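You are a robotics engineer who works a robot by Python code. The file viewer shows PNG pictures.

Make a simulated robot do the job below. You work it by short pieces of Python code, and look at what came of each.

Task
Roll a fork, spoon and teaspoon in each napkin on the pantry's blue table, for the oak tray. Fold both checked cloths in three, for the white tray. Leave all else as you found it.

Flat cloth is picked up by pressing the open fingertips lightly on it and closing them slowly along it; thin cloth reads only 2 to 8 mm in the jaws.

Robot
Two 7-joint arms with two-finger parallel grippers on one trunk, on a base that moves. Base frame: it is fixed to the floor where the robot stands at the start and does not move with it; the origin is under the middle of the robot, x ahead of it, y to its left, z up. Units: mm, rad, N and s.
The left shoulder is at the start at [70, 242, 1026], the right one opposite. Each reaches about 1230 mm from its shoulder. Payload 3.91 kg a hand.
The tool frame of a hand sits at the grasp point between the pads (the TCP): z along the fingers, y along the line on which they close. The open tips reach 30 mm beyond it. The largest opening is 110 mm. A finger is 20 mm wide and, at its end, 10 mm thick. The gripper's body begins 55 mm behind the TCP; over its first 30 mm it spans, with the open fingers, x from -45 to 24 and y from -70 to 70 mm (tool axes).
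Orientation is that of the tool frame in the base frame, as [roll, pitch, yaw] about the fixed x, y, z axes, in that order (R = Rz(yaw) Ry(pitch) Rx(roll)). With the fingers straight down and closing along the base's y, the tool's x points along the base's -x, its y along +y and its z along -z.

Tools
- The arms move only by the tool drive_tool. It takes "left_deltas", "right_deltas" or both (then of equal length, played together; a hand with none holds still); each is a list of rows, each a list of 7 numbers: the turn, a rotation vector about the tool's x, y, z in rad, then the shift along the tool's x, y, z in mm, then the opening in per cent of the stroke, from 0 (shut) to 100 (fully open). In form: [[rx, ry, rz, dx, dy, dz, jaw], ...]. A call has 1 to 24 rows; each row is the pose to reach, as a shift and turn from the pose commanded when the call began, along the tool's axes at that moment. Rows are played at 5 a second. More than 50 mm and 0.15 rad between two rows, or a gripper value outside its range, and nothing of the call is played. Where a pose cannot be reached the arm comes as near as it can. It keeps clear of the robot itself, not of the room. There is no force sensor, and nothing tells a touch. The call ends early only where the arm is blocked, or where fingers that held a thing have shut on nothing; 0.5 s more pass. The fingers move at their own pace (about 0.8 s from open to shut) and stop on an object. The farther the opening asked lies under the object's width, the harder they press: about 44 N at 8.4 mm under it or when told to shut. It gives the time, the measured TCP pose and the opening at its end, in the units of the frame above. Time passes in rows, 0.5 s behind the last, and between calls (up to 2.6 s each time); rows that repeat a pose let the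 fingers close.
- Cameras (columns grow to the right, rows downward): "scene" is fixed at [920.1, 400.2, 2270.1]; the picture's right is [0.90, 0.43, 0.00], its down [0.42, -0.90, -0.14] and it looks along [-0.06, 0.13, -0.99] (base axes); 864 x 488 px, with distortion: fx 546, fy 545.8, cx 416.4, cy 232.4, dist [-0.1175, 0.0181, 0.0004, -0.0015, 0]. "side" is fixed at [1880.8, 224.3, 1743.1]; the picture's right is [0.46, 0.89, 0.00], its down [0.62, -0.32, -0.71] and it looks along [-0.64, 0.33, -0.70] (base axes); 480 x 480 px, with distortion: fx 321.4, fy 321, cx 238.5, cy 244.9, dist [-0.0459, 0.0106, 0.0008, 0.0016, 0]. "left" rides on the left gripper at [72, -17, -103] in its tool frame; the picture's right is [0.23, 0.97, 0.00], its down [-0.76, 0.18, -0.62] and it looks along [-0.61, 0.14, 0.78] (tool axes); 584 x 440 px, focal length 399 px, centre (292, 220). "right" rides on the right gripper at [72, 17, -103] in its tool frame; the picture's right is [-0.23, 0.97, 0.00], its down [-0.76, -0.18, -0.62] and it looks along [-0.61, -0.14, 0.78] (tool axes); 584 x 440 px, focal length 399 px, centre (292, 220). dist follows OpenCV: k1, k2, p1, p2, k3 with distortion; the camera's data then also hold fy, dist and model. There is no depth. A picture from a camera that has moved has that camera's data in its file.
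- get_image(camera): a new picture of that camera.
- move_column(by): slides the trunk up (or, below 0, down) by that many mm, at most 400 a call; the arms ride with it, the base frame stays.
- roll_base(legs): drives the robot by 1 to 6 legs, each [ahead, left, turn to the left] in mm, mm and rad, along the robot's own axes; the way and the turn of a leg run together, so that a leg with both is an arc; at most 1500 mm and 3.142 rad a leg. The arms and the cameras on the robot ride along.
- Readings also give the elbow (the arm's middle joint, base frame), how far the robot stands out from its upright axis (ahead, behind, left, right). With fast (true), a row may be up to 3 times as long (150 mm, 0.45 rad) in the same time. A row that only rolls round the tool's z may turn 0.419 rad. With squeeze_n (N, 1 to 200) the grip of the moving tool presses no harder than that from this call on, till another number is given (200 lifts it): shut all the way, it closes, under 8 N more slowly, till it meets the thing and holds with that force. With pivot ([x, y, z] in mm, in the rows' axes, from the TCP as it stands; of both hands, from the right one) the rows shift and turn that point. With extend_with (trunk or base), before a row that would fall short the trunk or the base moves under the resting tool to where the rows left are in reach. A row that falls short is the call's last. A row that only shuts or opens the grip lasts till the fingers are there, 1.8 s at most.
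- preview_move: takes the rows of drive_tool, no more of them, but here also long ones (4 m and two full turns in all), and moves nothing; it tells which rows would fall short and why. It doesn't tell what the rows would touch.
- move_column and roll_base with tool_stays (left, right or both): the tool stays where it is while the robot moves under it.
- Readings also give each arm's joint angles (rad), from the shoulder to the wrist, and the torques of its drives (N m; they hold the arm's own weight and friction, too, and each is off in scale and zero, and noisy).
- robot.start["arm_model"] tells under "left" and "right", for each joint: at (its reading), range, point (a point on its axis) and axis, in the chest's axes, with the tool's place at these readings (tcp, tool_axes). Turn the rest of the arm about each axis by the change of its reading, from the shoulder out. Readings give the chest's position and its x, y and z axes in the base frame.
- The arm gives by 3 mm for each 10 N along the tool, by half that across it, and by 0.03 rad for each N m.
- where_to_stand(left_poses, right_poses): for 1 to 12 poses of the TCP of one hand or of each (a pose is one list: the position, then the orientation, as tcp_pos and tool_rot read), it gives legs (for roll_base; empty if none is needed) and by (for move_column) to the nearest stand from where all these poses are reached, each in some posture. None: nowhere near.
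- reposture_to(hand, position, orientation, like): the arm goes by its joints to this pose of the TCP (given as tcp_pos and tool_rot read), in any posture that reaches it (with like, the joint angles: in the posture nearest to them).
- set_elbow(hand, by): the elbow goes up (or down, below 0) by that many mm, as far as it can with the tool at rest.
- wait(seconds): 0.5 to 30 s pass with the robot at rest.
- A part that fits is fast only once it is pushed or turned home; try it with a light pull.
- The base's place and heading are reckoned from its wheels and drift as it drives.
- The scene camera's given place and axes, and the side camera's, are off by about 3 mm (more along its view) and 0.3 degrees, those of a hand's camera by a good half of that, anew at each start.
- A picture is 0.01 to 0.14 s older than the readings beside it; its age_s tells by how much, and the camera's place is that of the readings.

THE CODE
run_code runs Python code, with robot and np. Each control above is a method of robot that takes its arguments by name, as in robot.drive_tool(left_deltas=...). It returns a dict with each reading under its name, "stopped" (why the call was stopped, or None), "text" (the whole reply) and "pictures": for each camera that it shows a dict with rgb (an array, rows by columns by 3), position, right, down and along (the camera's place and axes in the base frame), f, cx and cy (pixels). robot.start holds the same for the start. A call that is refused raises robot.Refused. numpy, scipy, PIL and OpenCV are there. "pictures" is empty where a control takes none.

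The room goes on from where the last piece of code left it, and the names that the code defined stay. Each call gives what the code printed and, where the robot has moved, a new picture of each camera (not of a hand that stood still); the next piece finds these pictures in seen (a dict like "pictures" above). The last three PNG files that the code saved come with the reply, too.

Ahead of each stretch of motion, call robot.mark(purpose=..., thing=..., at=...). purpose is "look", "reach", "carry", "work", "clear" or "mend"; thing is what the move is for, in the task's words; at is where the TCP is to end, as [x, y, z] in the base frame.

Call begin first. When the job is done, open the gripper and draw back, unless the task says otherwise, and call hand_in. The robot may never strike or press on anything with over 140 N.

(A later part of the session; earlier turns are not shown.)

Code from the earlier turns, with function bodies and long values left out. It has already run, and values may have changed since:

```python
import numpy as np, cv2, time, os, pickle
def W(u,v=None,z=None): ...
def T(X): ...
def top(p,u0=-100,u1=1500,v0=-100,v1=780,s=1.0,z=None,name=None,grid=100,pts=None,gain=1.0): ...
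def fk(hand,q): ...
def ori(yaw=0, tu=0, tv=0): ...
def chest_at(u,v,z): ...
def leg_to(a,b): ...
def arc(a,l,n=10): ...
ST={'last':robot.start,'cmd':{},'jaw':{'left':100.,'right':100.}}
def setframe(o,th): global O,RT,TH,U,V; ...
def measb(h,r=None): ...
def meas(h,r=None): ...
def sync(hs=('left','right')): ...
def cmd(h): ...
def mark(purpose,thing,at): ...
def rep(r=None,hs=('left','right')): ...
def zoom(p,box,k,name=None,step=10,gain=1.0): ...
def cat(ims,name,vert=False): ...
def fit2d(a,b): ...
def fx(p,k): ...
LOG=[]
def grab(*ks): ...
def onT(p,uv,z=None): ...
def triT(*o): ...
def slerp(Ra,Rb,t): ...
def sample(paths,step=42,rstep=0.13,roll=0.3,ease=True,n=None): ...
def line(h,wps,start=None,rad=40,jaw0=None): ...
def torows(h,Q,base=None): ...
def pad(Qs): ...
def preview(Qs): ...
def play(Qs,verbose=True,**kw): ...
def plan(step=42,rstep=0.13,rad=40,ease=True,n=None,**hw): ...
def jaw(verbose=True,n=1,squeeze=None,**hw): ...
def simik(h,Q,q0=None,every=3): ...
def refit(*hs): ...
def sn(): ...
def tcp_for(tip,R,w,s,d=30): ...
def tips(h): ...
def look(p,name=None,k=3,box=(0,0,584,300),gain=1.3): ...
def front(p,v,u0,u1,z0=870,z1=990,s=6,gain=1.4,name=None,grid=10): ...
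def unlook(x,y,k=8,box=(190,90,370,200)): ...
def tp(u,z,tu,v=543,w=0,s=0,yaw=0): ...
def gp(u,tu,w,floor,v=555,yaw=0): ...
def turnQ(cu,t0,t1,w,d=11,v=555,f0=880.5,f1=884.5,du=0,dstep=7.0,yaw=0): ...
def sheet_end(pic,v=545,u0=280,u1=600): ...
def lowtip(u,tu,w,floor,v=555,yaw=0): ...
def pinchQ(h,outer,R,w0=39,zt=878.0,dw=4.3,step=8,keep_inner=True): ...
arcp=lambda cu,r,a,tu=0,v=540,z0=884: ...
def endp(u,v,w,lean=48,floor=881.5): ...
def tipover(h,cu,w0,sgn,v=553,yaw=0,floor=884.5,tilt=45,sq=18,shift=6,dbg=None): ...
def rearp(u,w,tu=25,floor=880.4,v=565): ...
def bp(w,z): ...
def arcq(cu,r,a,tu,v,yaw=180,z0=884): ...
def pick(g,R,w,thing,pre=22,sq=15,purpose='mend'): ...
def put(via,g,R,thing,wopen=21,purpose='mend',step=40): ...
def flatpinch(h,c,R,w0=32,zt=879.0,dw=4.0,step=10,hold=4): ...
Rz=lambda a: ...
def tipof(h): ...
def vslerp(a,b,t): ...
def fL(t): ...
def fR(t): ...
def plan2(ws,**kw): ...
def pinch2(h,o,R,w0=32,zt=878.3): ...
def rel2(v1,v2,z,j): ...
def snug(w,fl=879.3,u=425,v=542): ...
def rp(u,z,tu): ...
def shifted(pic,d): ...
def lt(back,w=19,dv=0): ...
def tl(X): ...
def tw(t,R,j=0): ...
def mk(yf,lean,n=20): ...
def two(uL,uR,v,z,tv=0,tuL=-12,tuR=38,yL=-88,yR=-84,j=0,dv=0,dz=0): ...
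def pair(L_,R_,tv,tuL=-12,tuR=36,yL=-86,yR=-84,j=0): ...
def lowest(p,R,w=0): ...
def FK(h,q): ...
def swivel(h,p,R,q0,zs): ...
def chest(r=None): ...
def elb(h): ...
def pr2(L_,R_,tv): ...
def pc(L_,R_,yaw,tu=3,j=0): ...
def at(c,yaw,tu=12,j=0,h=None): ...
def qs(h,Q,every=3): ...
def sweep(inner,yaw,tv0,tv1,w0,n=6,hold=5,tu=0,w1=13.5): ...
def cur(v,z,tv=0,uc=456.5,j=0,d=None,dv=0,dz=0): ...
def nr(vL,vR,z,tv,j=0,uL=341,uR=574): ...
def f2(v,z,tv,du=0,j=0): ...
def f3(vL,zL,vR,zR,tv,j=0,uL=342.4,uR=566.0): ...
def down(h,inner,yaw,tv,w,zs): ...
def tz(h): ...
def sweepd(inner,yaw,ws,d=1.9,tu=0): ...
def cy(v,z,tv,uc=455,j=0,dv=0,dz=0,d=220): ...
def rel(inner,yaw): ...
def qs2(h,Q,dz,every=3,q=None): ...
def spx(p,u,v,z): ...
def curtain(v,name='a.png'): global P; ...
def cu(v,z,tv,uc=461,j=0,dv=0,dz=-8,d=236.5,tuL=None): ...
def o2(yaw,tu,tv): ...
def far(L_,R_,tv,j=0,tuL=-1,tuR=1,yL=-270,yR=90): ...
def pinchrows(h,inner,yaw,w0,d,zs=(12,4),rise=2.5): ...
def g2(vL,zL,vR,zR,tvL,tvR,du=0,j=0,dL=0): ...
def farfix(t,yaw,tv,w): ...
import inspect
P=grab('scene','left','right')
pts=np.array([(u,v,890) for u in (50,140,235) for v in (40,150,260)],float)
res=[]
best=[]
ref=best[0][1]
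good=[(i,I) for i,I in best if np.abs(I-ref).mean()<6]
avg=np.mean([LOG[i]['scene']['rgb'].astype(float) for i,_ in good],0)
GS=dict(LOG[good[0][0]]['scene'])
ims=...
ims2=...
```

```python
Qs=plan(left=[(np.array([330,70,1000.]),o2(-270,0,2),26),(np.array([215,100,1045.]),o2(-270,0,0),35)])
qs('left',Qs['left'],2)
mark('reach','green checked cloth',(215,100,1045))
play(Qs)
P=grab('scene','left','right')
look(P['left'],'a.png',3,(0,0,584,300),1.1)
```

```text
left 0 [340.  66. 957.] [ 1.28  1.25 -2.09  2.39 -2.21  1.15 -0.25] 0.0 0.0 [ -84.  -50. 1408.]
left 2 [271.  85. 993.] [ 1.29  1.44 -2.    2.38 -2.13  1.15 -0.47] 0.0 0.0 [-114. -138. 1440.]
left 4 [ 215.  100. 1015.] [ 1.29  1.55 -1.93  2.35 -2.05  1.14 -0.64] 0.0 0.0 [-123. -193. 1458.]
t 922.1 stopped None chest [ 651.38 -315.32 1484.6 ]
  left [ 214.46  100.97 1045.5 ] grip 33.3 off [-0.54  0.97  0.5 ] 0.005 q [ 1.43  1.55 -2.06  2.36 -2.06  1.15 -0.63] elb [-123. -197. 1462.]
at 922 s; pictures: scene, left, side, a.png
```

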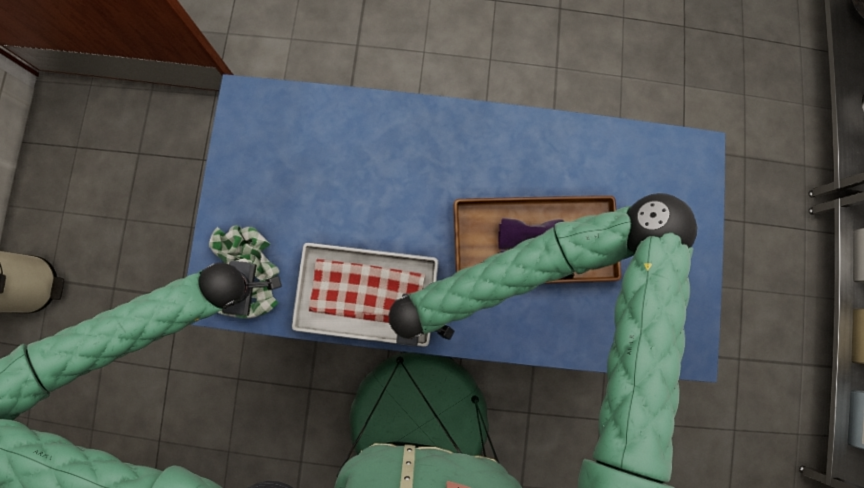

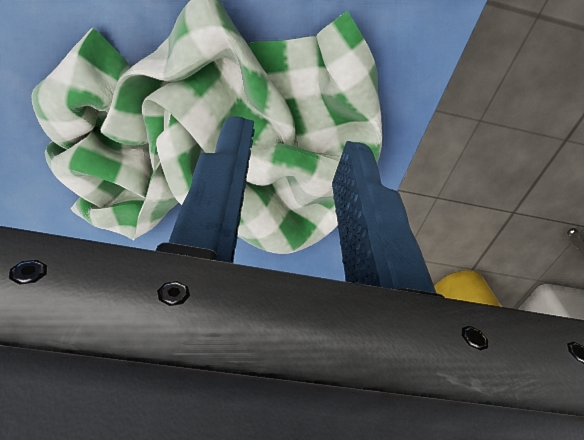

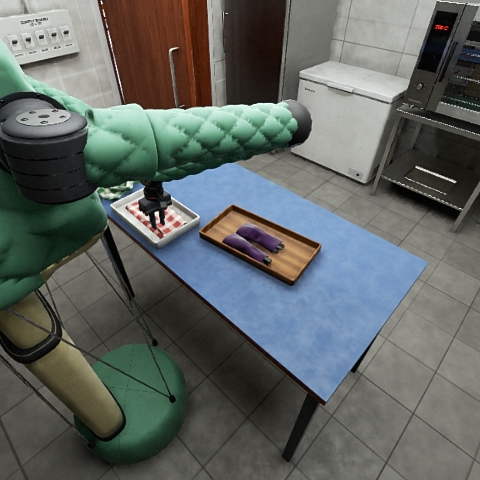

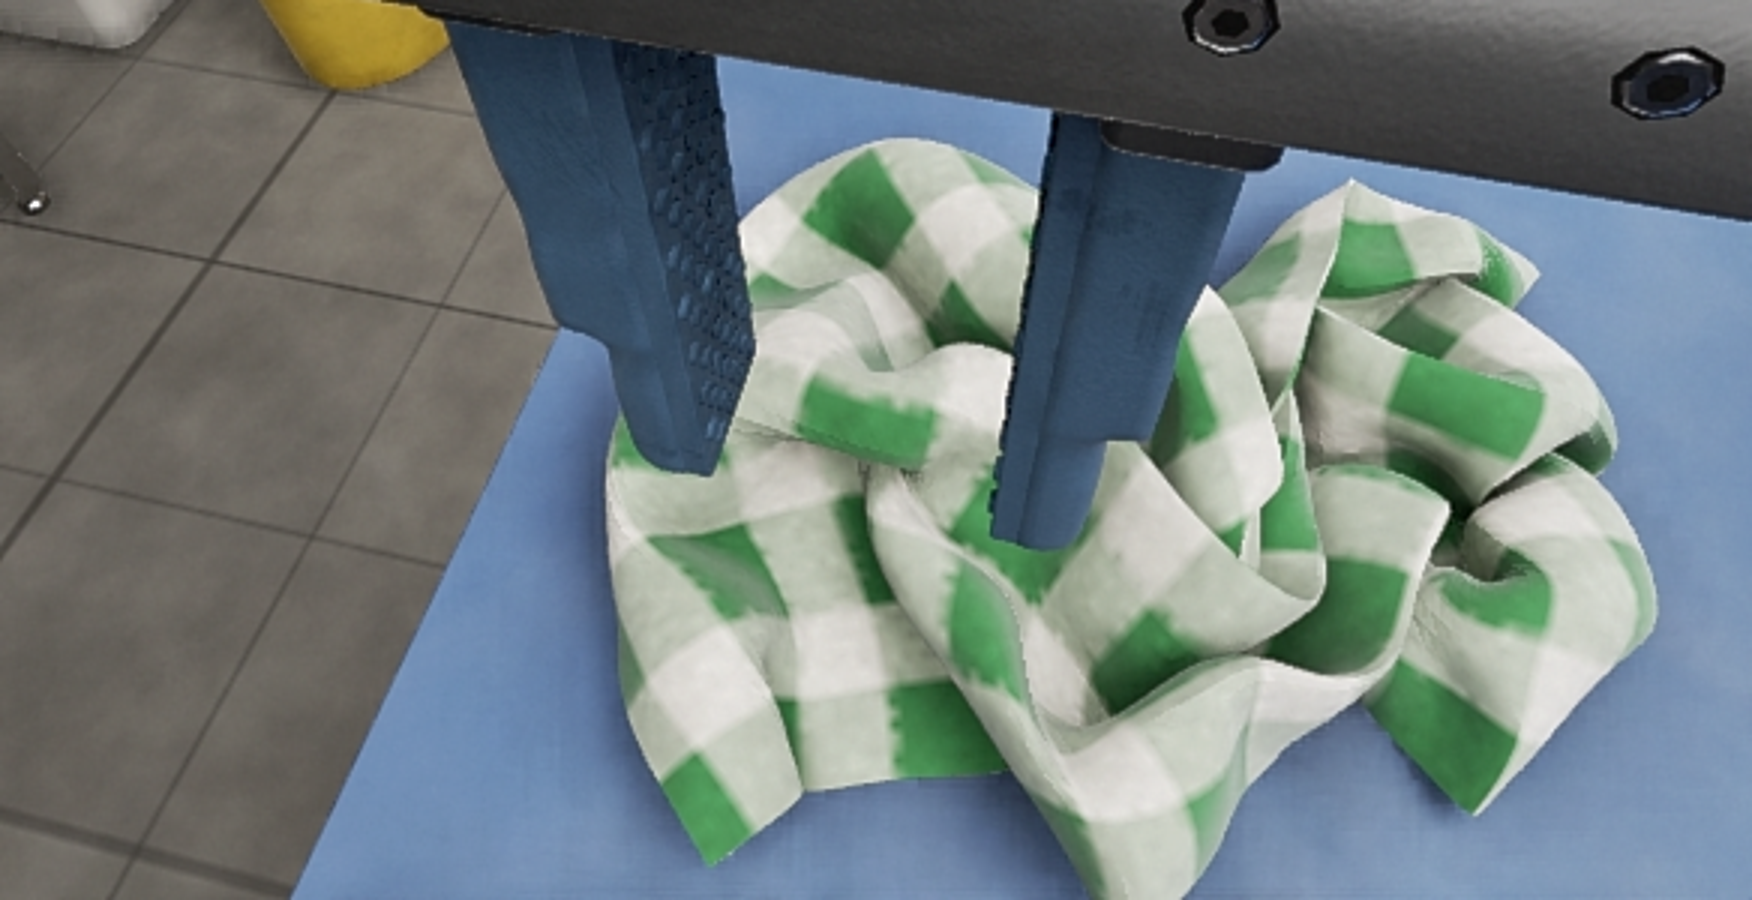

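View /workdir/runs/start0/a.png

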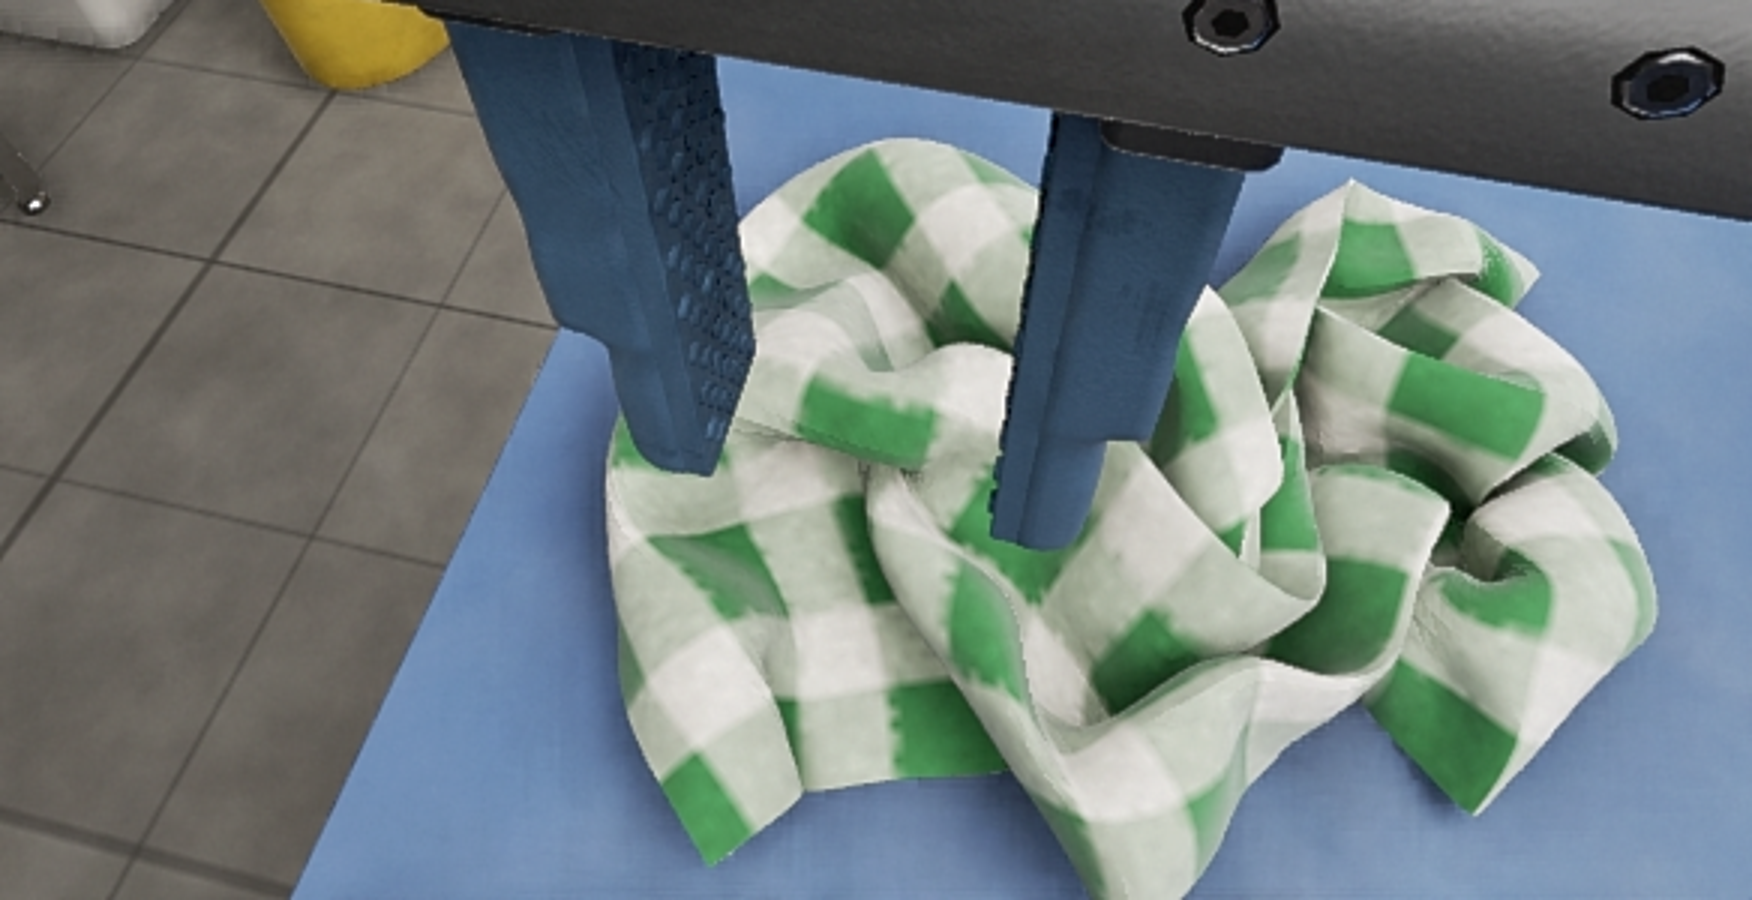

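```python
G1=P['left']
ims=[top(p,140,270,10,160,5,z=897,gain=1.1,grid=20) for p in (G1,LOG[203]['left'],LOG[197]['left'])]
cat(ims,'a.png')
print(T(G1['position']),T(LOG[203]['left']['position']))
print(ori(0,0,0).round(2), ori(0,0,-80).round(2), ori(90,0,0).round(2))
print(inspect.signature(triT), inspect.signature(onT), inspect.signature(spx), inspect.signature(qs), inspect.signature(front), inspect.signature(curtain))
```

```text
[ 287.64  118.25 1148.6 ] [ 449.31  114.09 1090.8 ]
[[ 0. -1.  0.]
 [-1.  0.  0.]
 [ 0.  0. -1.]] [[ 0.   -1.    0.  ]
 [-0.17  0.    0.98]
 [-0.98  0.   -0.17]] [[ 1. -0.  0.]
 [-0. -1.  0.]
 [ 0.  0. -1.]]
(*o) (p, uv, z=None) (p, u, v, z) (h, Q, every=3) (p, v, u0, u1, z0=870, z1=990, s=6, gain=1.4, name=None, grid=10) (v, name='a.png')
at 922 s; pictures: a.png
```

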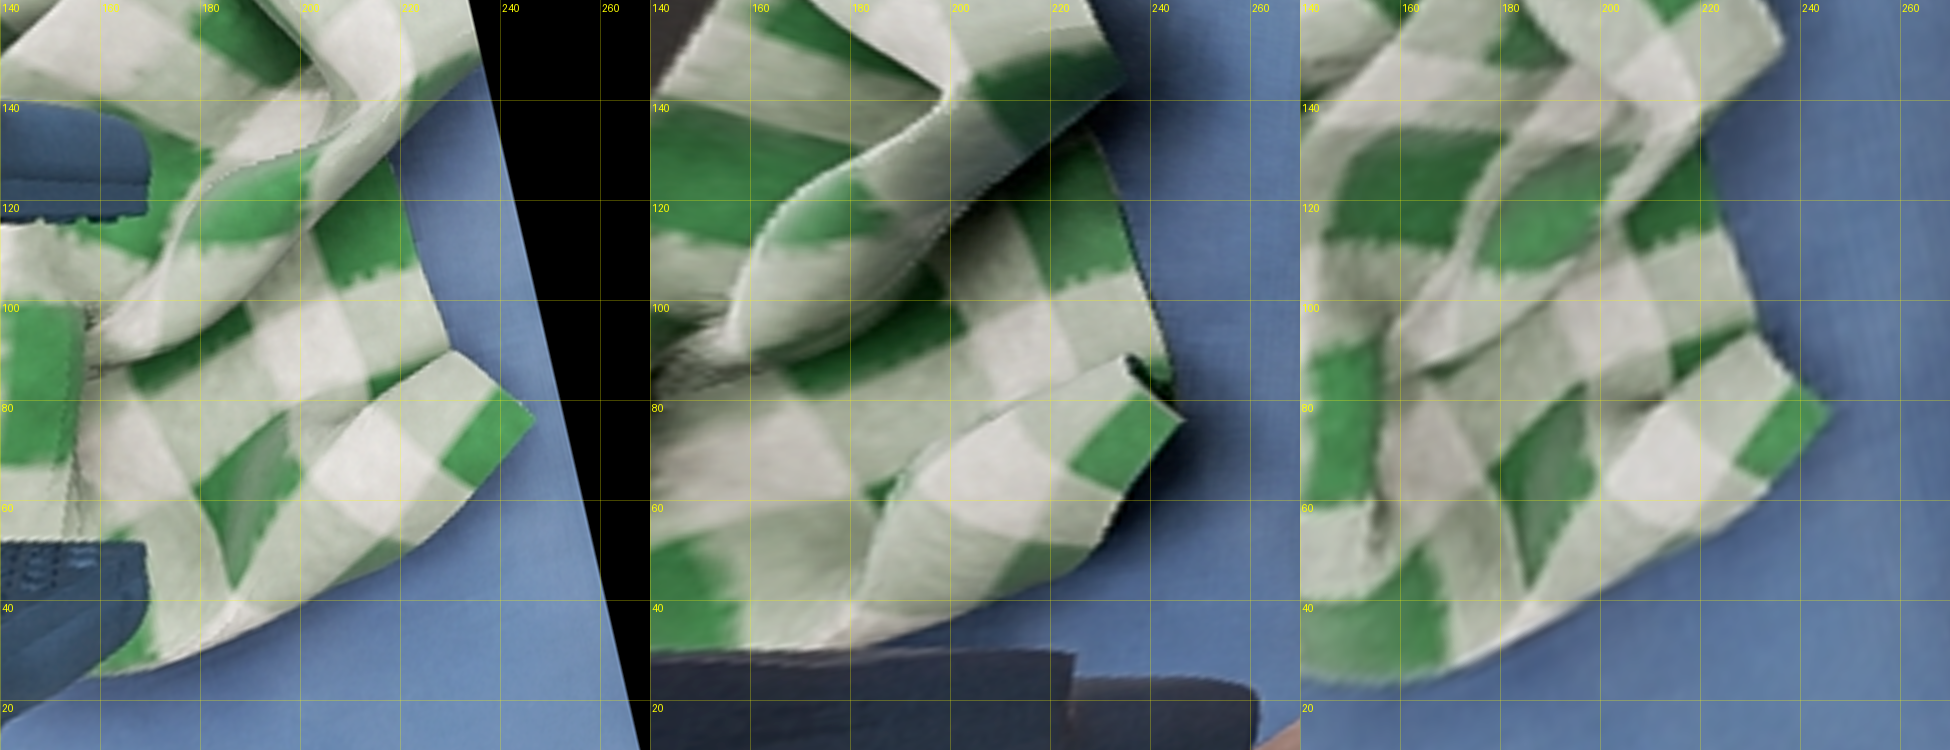

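View /workdir/runs/start0/a.png

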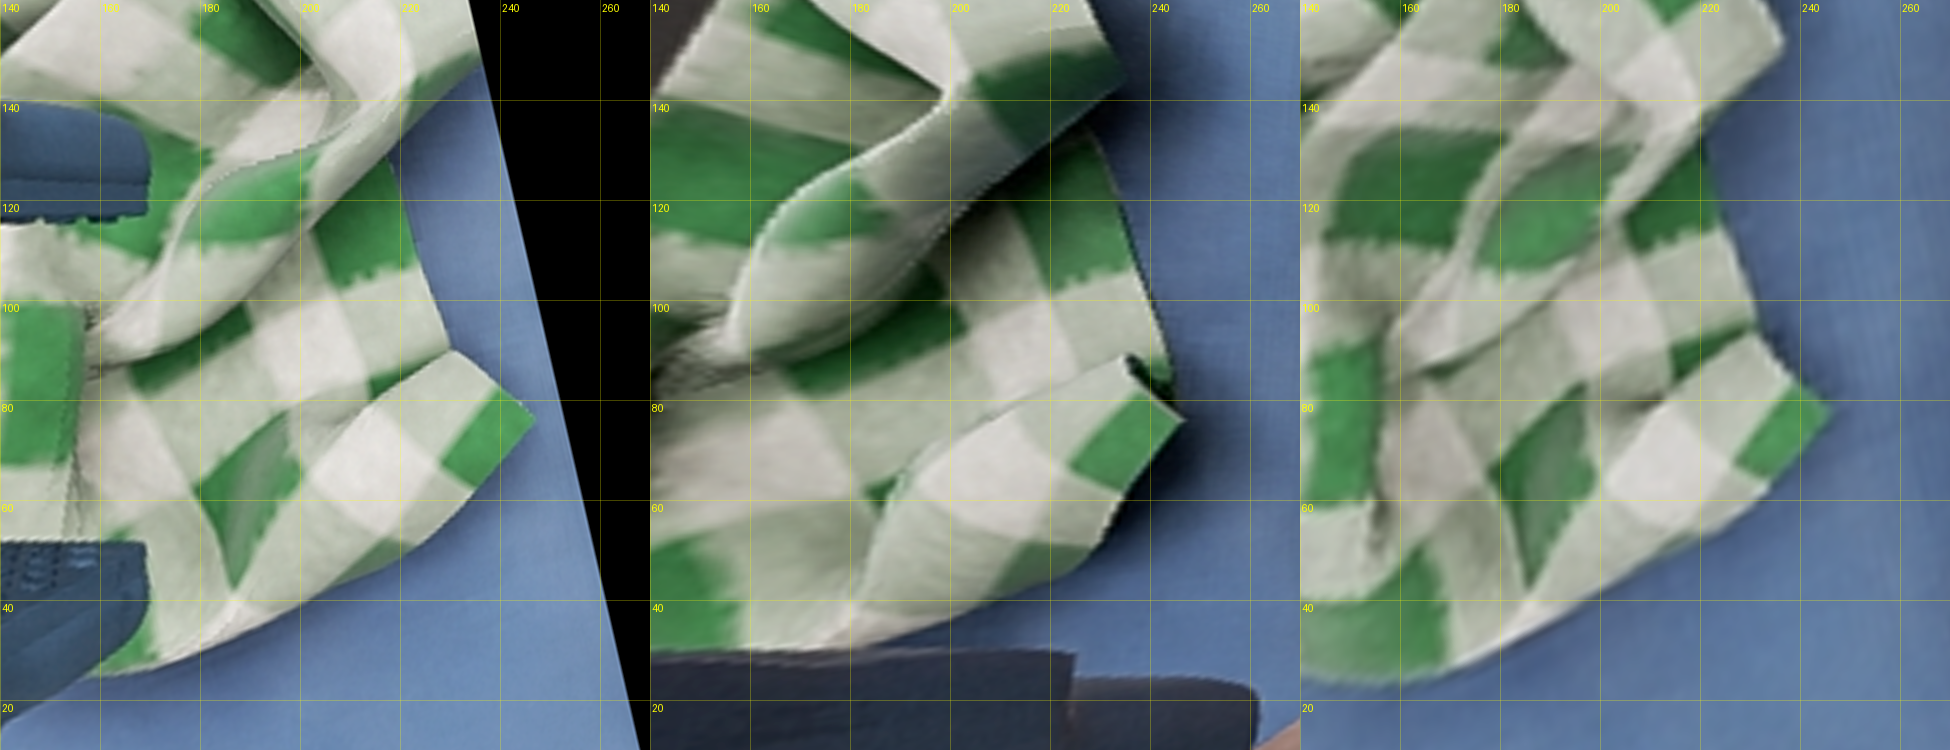

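```python
Rg=ori(-225,0,0); print(Rg.round(2))
Qs=plan(left=[(np.array([228,73,965.]),Rg,40),(np.array([228,72,935.]),Rg,40)])
qs('left',Qs['left'],2)
mark('reach','green checked cloth',(228,72,915))
play(Qs)
P=grab('left')
cat([look(P['left'],None,3,(130,0,470,300),1.1),top(P['left'],170,290,10,130,7,z=893,grid=20)],'a.png')
```

```text
[[ 0.71  0.71  0.  ]
 [ 0.71 -0.71  0.  ]
 [ 0.    0.   -1.  ]]
left 0 [ 216.   98. 1009.] [ 1.39  1.54 -2.04  2.34 -2.07  1.13 -0.56] 0.0 0.0 [-124. -188. 1459.]
left 2 [220.  89. 983.] [ 1.29  1.51 -2.01  2.33 -2.12  1.09 -0.28] 0.0 0.0 [-122. -178. 1452.]
left 4 [224.  81. 958.] [ 1.2   1.49 -1.98  2.31 -2.18  1.05  0.01] 0.0 0.0 [-120. -167. 1443.]
left 6 [228.  73. 925.] [ 1.11  1.45 -1.95  2.28 -2.24  1.01  0.27] 0.0 0.0 [-117. -154. 1429.]
left 7 [228.  72. 905.] [ 1.07  1.43 -1.94  2.25 -2.26  0.99  0.29] 0.0 0.0 [-114. -145. 1419.]
t 924.1 stopped None chest [ 651.32 -314.33 1483.9 ]
  left [227.7   72.11 935.6 ] grip 39.3 off [-0.3   0.11  0.6 ] 0.005 q [ 1.27  1.42 -2.16  2.27 -2.28  0.98  0.33] elb [-112. -139. 1432.]
at 924 s; pictures: scene, left, side, a.png
```

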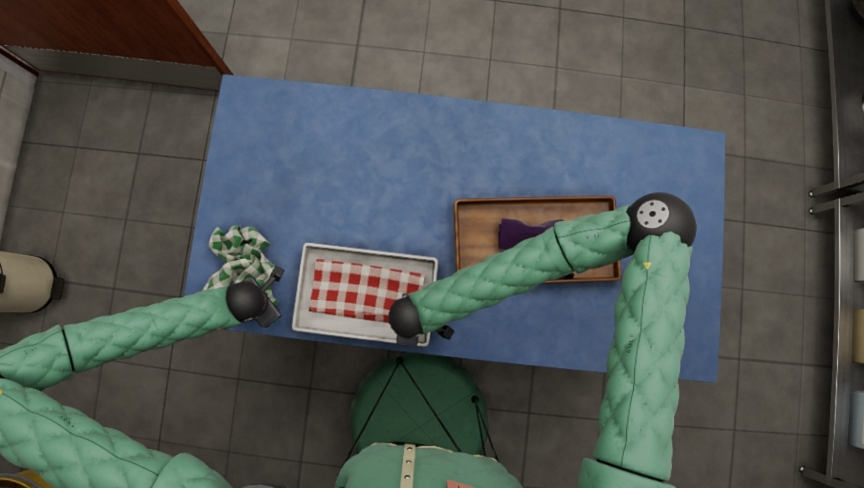

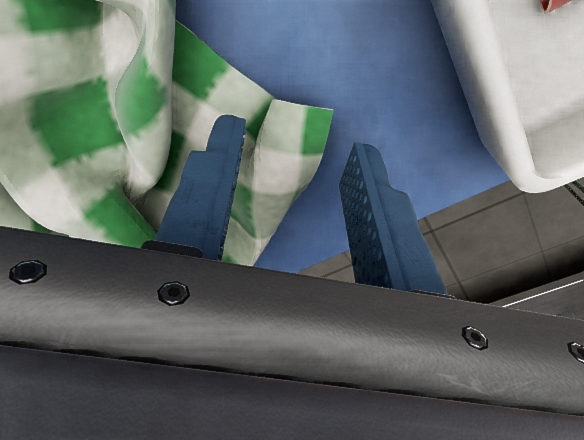

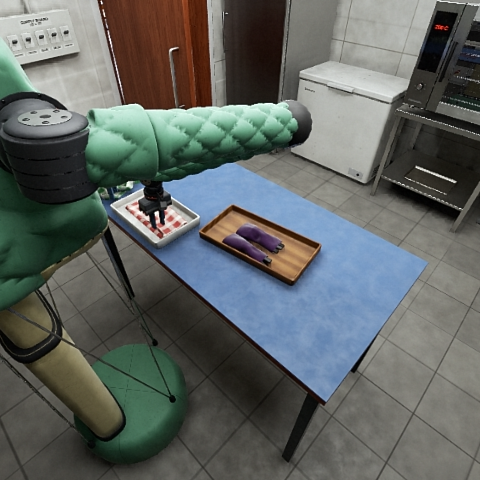

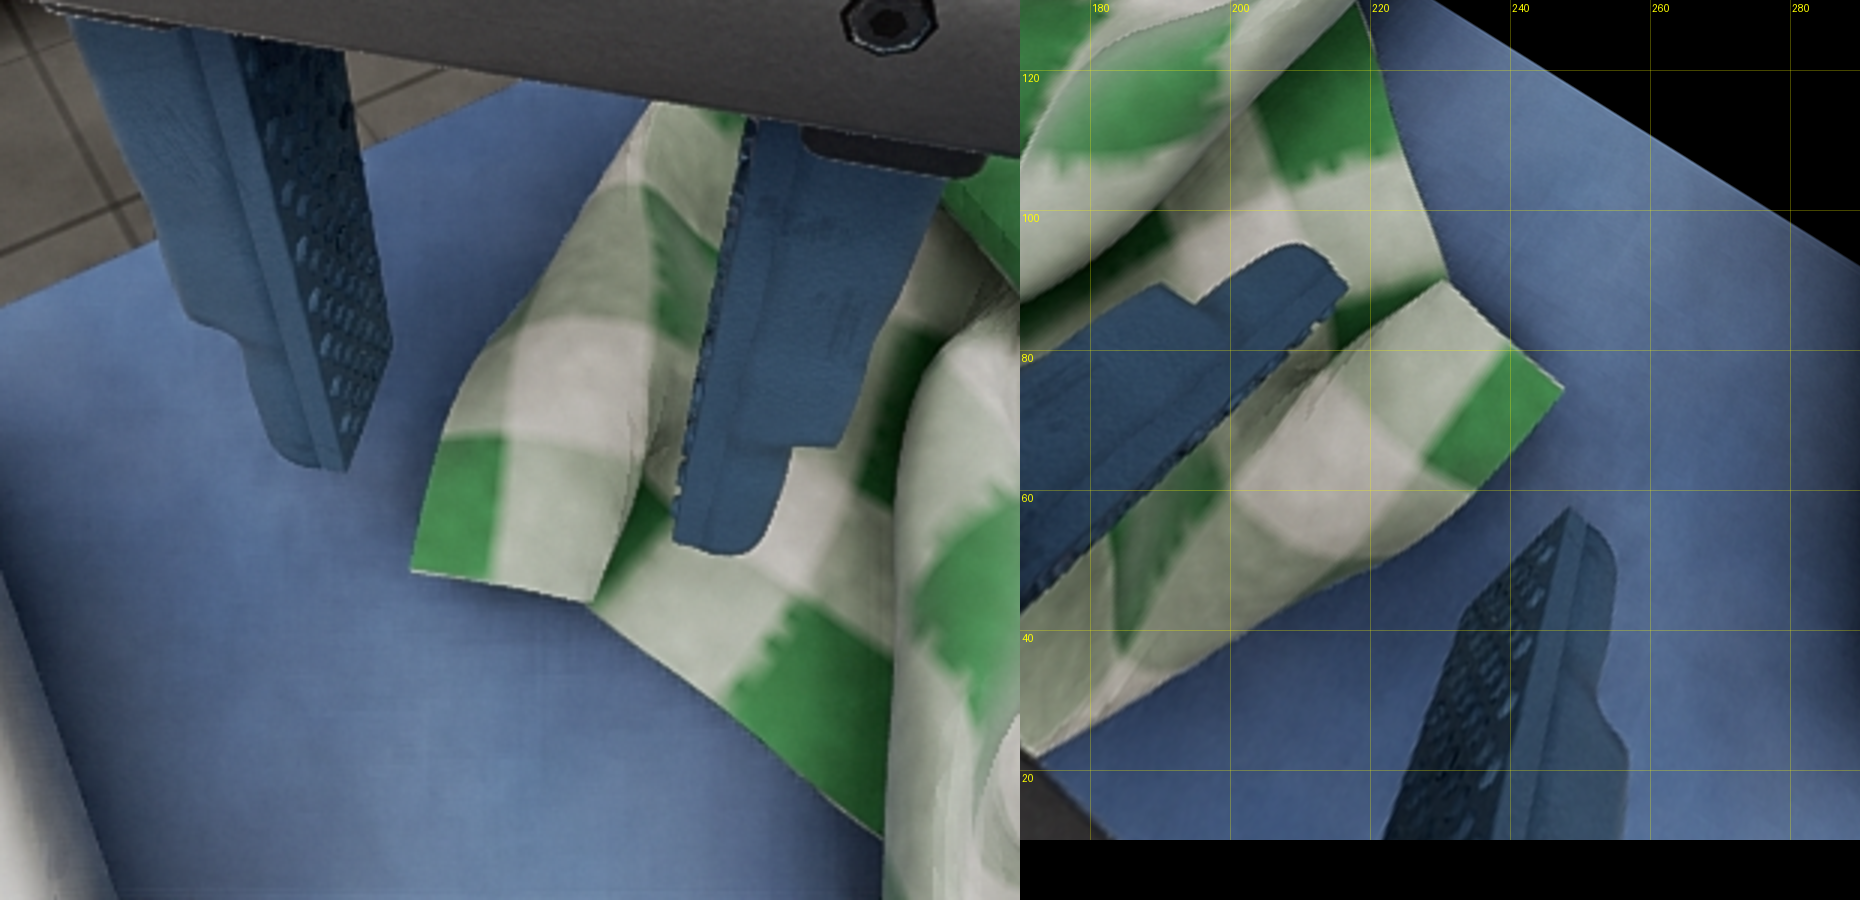

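```python
G2=P['left']
def rp(p,u,v,z):  # pixel of a point given in a rectified view
    d=W(np.array([u,v,z],float))-np.array(p['position']); zz=d@np.array(p['along'])
    return (p['cx']+p['f']*(d@np.array(p['right']))/zz, p['cy']+p['f']*(d@np.array(p['down']))/zz)
L203=LOG[203]['left']
for n,a,b,c in [('V0',(246.8,76),(246.5,76),(247.6,74.7)),('g2',(228.4,67),(224,66),(227.7,64.3)),('g3',(234.6,61.5),(234,62),(234.3,59.6)),('V1',(230.6,90),(235,89),(230.7,90)),('w1',(214,76),(210,76),(213.5,75)),('w2',(218,53),(215,54),(218,50.5)),('w3',(201,62),(192,62),(201,58))]:
    print(n,triT((G1,rp(G1,*a,897)),(L203,rp(L203,*b,897)),(G2,rp(G2,*c,893))))
```

```text
(p, R, w=0)
V0 (array([247.57,  76.34, 897.86]), [0.6, 0.2, 0.8])
g2 (array([229.62,  67.78, 901.4 ]), [0.2, 0.7, 0.7])
g3 (array([235.1 ,  62.05, 897.95]), [0.4, 0.2, 0.3])
V1 (array([229.89,  89.15, 892.06]), [0.5, 0.8, 0.7])
w1 (array([215.58,  77.2 , 900.88]), [0.7, 0.6, 1.2])
w2 (array([219.79,  54.72, 900.82]), [1.0, 0.5, 0.9])
w3 (array([205.61,  64.64, 906.73]), [1.2, 0.4, 1.6])
at 924 s; pictures: none, as the robot has not moved
```

```python
from scipy.spatial.transform import Rotation as Rot
E=np.array([236.4,63.5,0]); nn=np.array([-0.72,0.694,0]); nn/=np.linalg.norm(nn)
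def scoop(s,z,w,th):
    zz=nn*np.sin(np.radians(th))+np.array([0,0,-np.cos(np.radians(th))])
    xx=np.array([nn[1],-nn[0],0]); yy=np.cross(zz,xx); R=np.c_[xx,yy,zz]
    sg=1 if yy@nn<0 else -1
    tip=E+nn*s+[0,0,z]
    return (tip-30*zz-sg*yy*w/2,R,w)
Q=[scoop(-8,906,40,7),scoop(-8,906,40,14),scoop(-7.5,905,40,21),scoop(-6,903,40,27),scoop(-2,896,40,30),scoop(3.5,887,40,30),scoop(9,884.5,40,30),scoop(12,884.5,36,30)]
for q in Q: print(q[0].round(1),lowest(*q))
# clearance of the body to the tray
def trayclear(p,R):
    m=1e9
    for x in np.linspace(-45,24,8):
        for y in np.linspace(-70,70,15):
            for z in (-55,-85):
                c=p+R@np.array([x,y,z]); d=np.array([max(290-c[0],0),max(10-c[1],0),max(c[2]-920,0)]); m=min(m,np.linalg.norm(d))
    return round(m,1)
print([trayclear(q[0],q[1]) for q in Q])
qs('left',Q,2)
```

```text
[230.5  69.2 938.2] (np.float64(904.8), np.float64(985.9), np.float64(1018.3))
[233.4  66.4 939.9] (np.float64(903.6), np.float64(979.5), np.float64(1014.0))
[236.1  63.8 940.2] (np.float64(901.4), np.float64(971.1), np.float64(1007.0))
[237.7  62.3 938.8] (np.float64(898.5), np.float64(961.9), np.float64(998.7))
[236.2  63.7 932. ] (np.float64(891.0), np.float64(951.1), np.float64(988.1))
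[232.2  67.5 923. ] (np.float64(882.0), np.float64(942.1), np.float64(979.1))
[228.2  71.4 920.5] (np.float64(879.5), np.float64(939.6), np.float64(976.6))
[227.3  72.2 919.5] (np.float64(879.5), np.float64(938.6), np.float64(975.6))
[np.float64(64.3), np.float64(56.4), np.float64(46.4), np.float64(36.0), np.float64(24.6), np.float64(15.6), np.float64(13.1), np.float64(12.1)]
left 0 [228.  72. 908.] [ 1.2   1.41 -2.12  2.3  -2.45  1.04  0.47] 0.0 0.0 [-112. -131. 1423.]
left 2 [228.  71. 912.] [ 1.07  1.36 -2.06  2.35 -2.77  1.24  0.67] 0.0 0.0 [-106. -118. 1400.]
left 4 [225.  74. 906.] [ 1.46  1.17 -2.57  2.34 -2.86  1.33  0.96] 5.3 0.038 [ -71.  -11. 1427.]
left 6 [217.  82. 894.] [ 1.45  1.16 -2.57  2.31 -2.86  1.3   0.96] 5.2 0.039 [ -69.   -9. 1425.]
left 7 [217.  83. 894.] [ 1.45  1.16 -2.57  2.31 -2.86  1.3   0.95] 5.2 0.039 [ -69.   -9. 1425.]
at 924 s; pictures: none, as the robot has not moved
```

```python
r=preview({'left':Q})
for th in (20,24):
    Q2=[scoop(-8,906,40,th/3),scoop(-7.5,905,40,2*th/3),scoop(-6,902,40,th),scoop(-2,894,40,th),scoop(2.5,886,40,th),scoop(8,883.5,40,th),scoop(12,883.5,36,th)]
    qs('left',Q2,2); r=preview({'left':Q2})
```

```text
left hand would fall short: row 5, 6, 7, 8 (row 5: joint 3, 5 at its end (1 is at the shoulder); short by 5.0 mm and 0.052 rad; another posture of the arm reaches the last pose; with extend_with the robot looks for a place from which the rows are in reach)
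left 0 [228.  72. 908.] [ 1.2   1.41 -2.12  2.29 -2.44  1.03  0.46] 0.0 0.0 [-112. -131. 1423.]
left 2 [227.  72. 909.] [ 1.07  1.36 -2.06  2.34 -2.75  1.22  0.66] 0.0 0.0 [-106. -119. 1401.]
left 4 [221.  78. 893.] [ 1.01  1.35 -2.    2.3  -2.76  1.19  0.65] 0.0 0.0 [-104. -119. 1392.]
left 6 [216.  84. 890.] [ 0.97  1.36 -1.96  2.29 -2.75  1.18  0.63] 0.0 0.0 [-105. -123. 1390.]
every row is in reach
left 0 [228.  72. 909.] [ 1.2   1.4  -2.12  2.3  -2.48  1.05  0.49] 0.0 0.0 [-112. -130. 1422.]
left 2 [228.  72. 910.] [ 1.05  1.34 -2.07  2.35 -2.84  1.28  0.71] 0.0 0.0 [-103. -112. 1393.]
left 4 [221.  78. 894.] [ 0.99  1.34 -2.01  2.32 -2.84  1.26  0.7 ] 0.0 0.0 [-102. -113. 1385.]
left 6 [216.  83. 891.] [ 0.96  1.34 -1.97  2.3  -2.84  1.25  0.68] 0.0 0.0 [-102. -118. 1383.]
every row is in reach
at 924 s; pictures: scene, side
```

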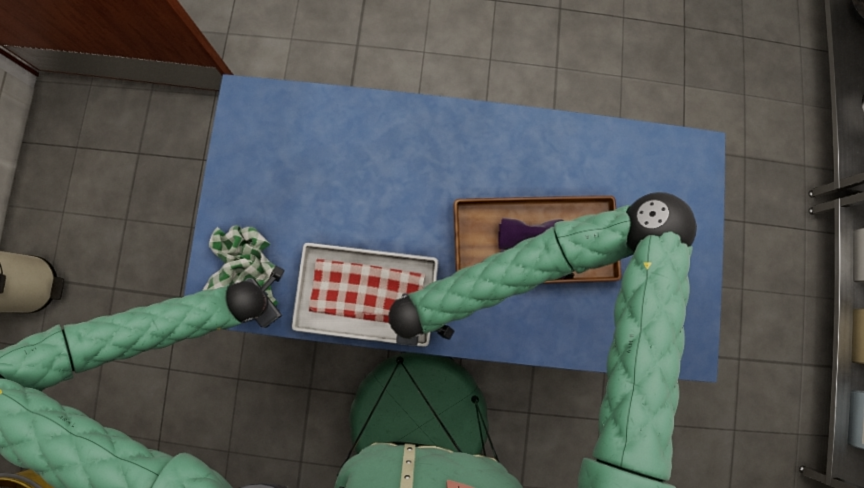

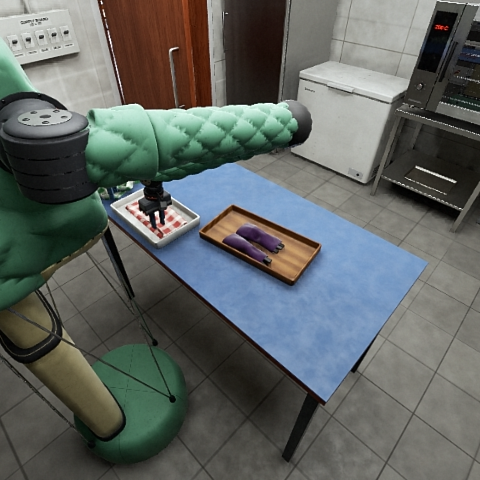

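```python
th=22
Q2=[scoop(-8,906,40,th/3),scoop(-7.5,905,40,2*th/3),scoop(-6,902,40,th),scoop(-3,894,40,th),scoop(1,886,40,th),scoop(5,884,38,th),scoop(8,884,34,th),scoop(10.5,887,30,th)]
play({'left':Q2})
P=grab('left')
look(P['left'],'a.png',4,(150,30,450,290),1.2)
```

```text
t 926.2 stopped None chest [ 651.72 -314.7  1483.9 ]
  left [226.33  72.73 920.8 ] grip 29.6 off [-0.59  0.09  0.37] 0.005 q [ 1.15  1.34 -2.17  2.32 -2.8   1.21  0.71] elb [-100. -108. 1402.]
at 926 s; pictures: scene, left, side, a.png
```

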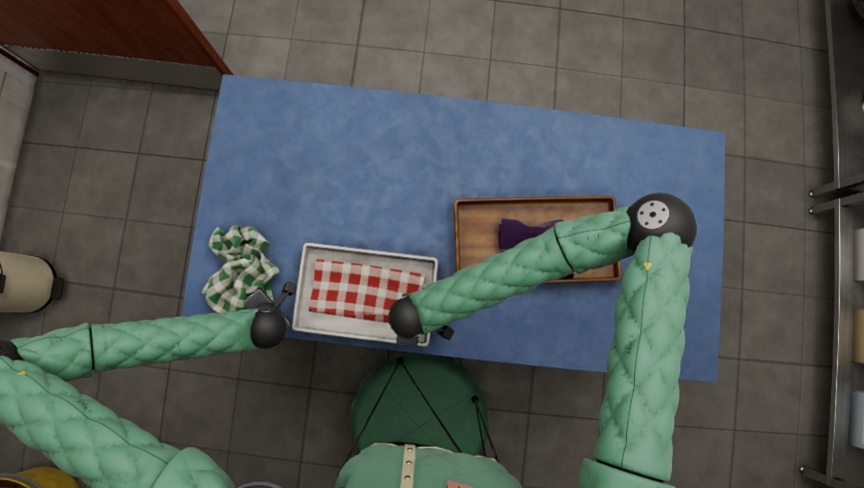

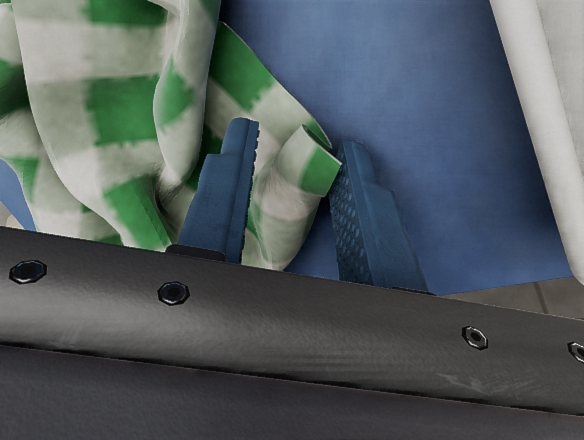

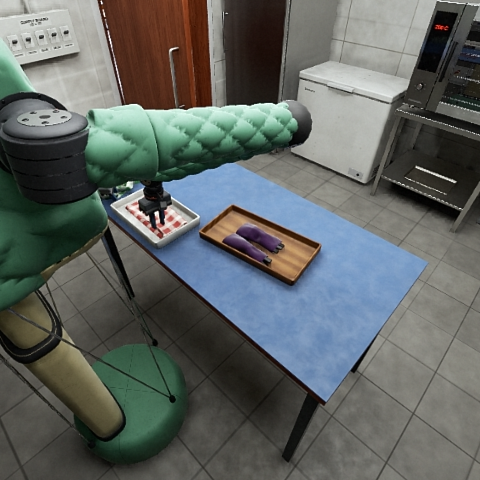

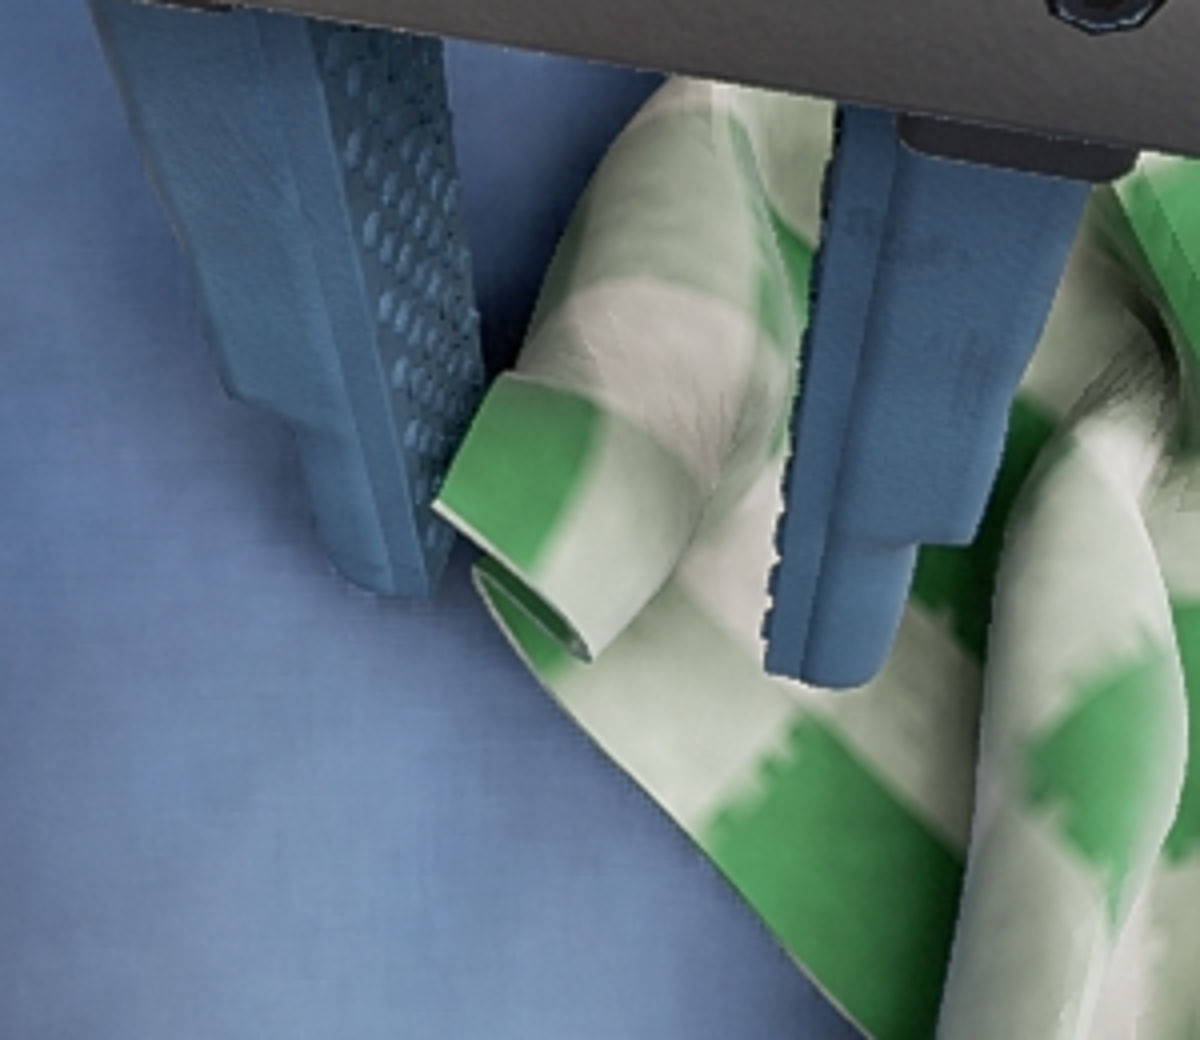

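```python
Q2=[scoop(13,889,25,21),scoop(15,890,19,19),scoop(16.5,890,13.5,17)]
p,R,_=Q2[-1]
Q2+= [(p+[0,0,-0.5]-nn*2,R,0)]*5
play({'left':Q2},squeeze_n=16)
P=grab('left')
look(P['left'],'a.png',4,(150,30,450,290),1.2)
```

```text
t 928.4 stopped None chest [ 651.76 -314.6  1483.9 ]
  left [227.87  72.58 920.9 ] grip 10.7 off [0.24 0.62 0.74] 0.005 q [ 1.16  1.35 -2.15  2.31 -2.7   1.15  0.65] elb [-102. -113. 1408.]
at 928 s; pictures: scene, left, side, a.png
```

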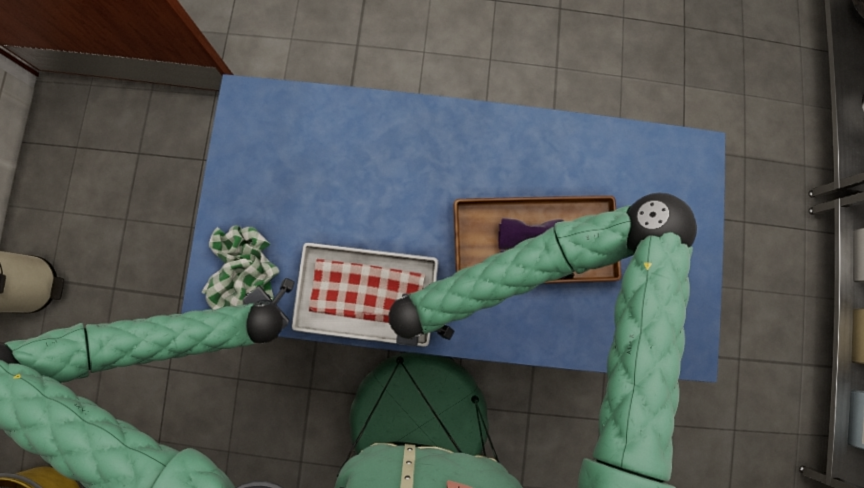

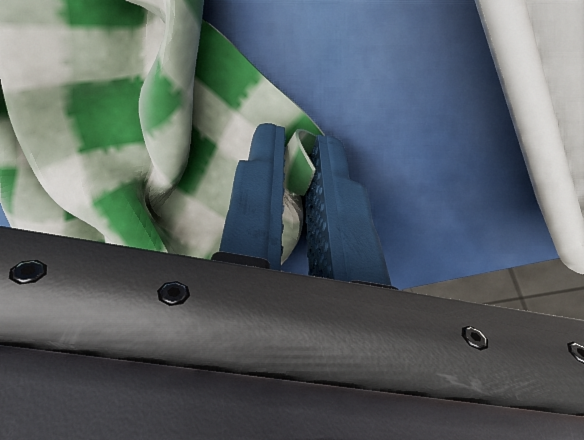

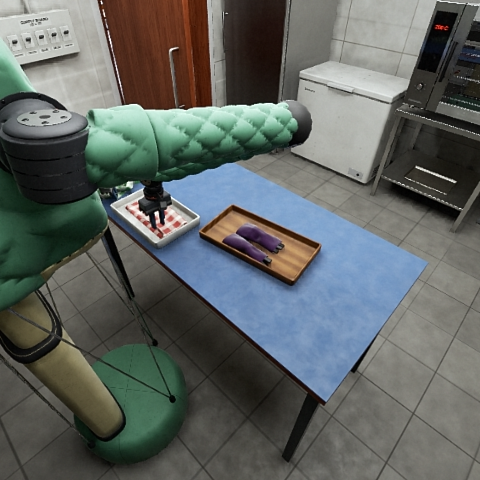

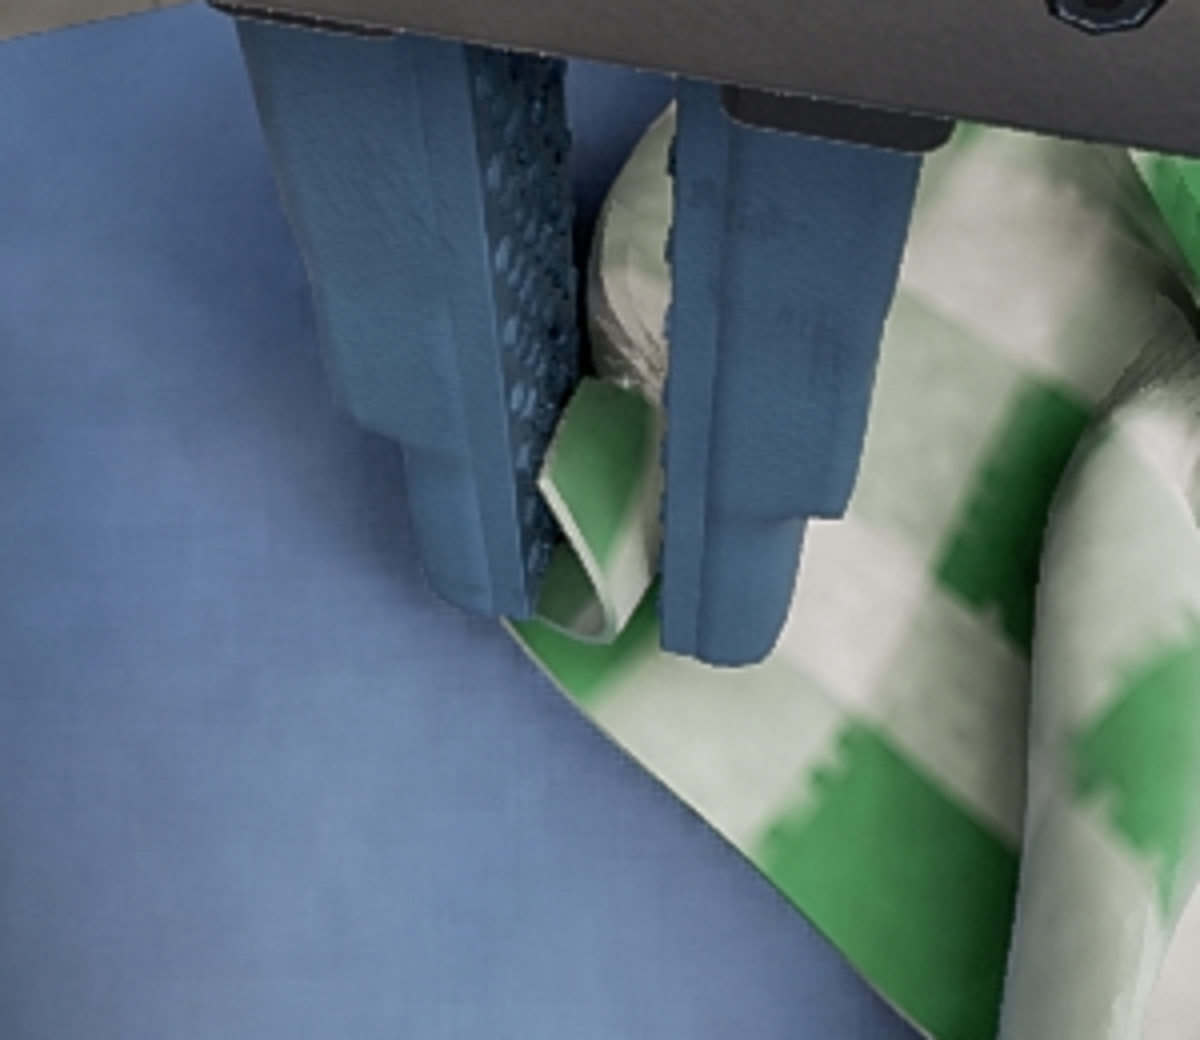

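```python
print(ST['last']['text'][:1500]); print(ST['jaw'])
r=robot.get_image(camera='left'); print(r['text'][:800])
P=grab('left')
look(P['left'],'a.png',4,(150,30,450,290),1.2)
```

```text
time_s: 928.4
left_tcp_pos: [580.0, 257.7, 920.9]
left_tool_rot: [-2.847, 0.005, 1.161]
left_grip_width: 10.7
left_joint angles: [1.162, 1.354, -2.154, 2.309, -2.702, 1.152, 0.648]
left_joint torques: [14.71, 12.11, 7.97, 9.37, -0.14, 0.17, -0.36]
left_elbow: [336.0, -32.0, 1408.0]
right_tcp_pos: [910.1, 379.5, 970.5]
right_tool_rot: [3.07, 0.005, 0.354]
right_grip_width: 26.5
right_joint angles: [1.449, 0.188, -2.194, 2.147, 1.134, -1.08, 0.499]
right_joint torques: [39.33, -0.88, 15.32, 8.98, 0.09, -0.2, -0.28]
right_elbow: [1220.0, 706.0, 1398.0]
left joints allow a turn about the tool's z of: [3.665, -2.443]
trunk travel left (down, up): [-929.0, 11.0]
robot x, y, heading: [1121.6, 36.5, 1.91]
stands out: [700.0, 270.0, 860.0, 400.0]
chest position: [1112.6, 43.4, 1483.9]
chest axes: [[-0.3305, 0.9438, -0.0072], [-0.9438, -0.3306, -0.004], [-0.0061, 0.0054, 1.0]]
{'left': 0.0, 'right': 23.636363636363633}
taken
at 928 s; pictures: a.png
```

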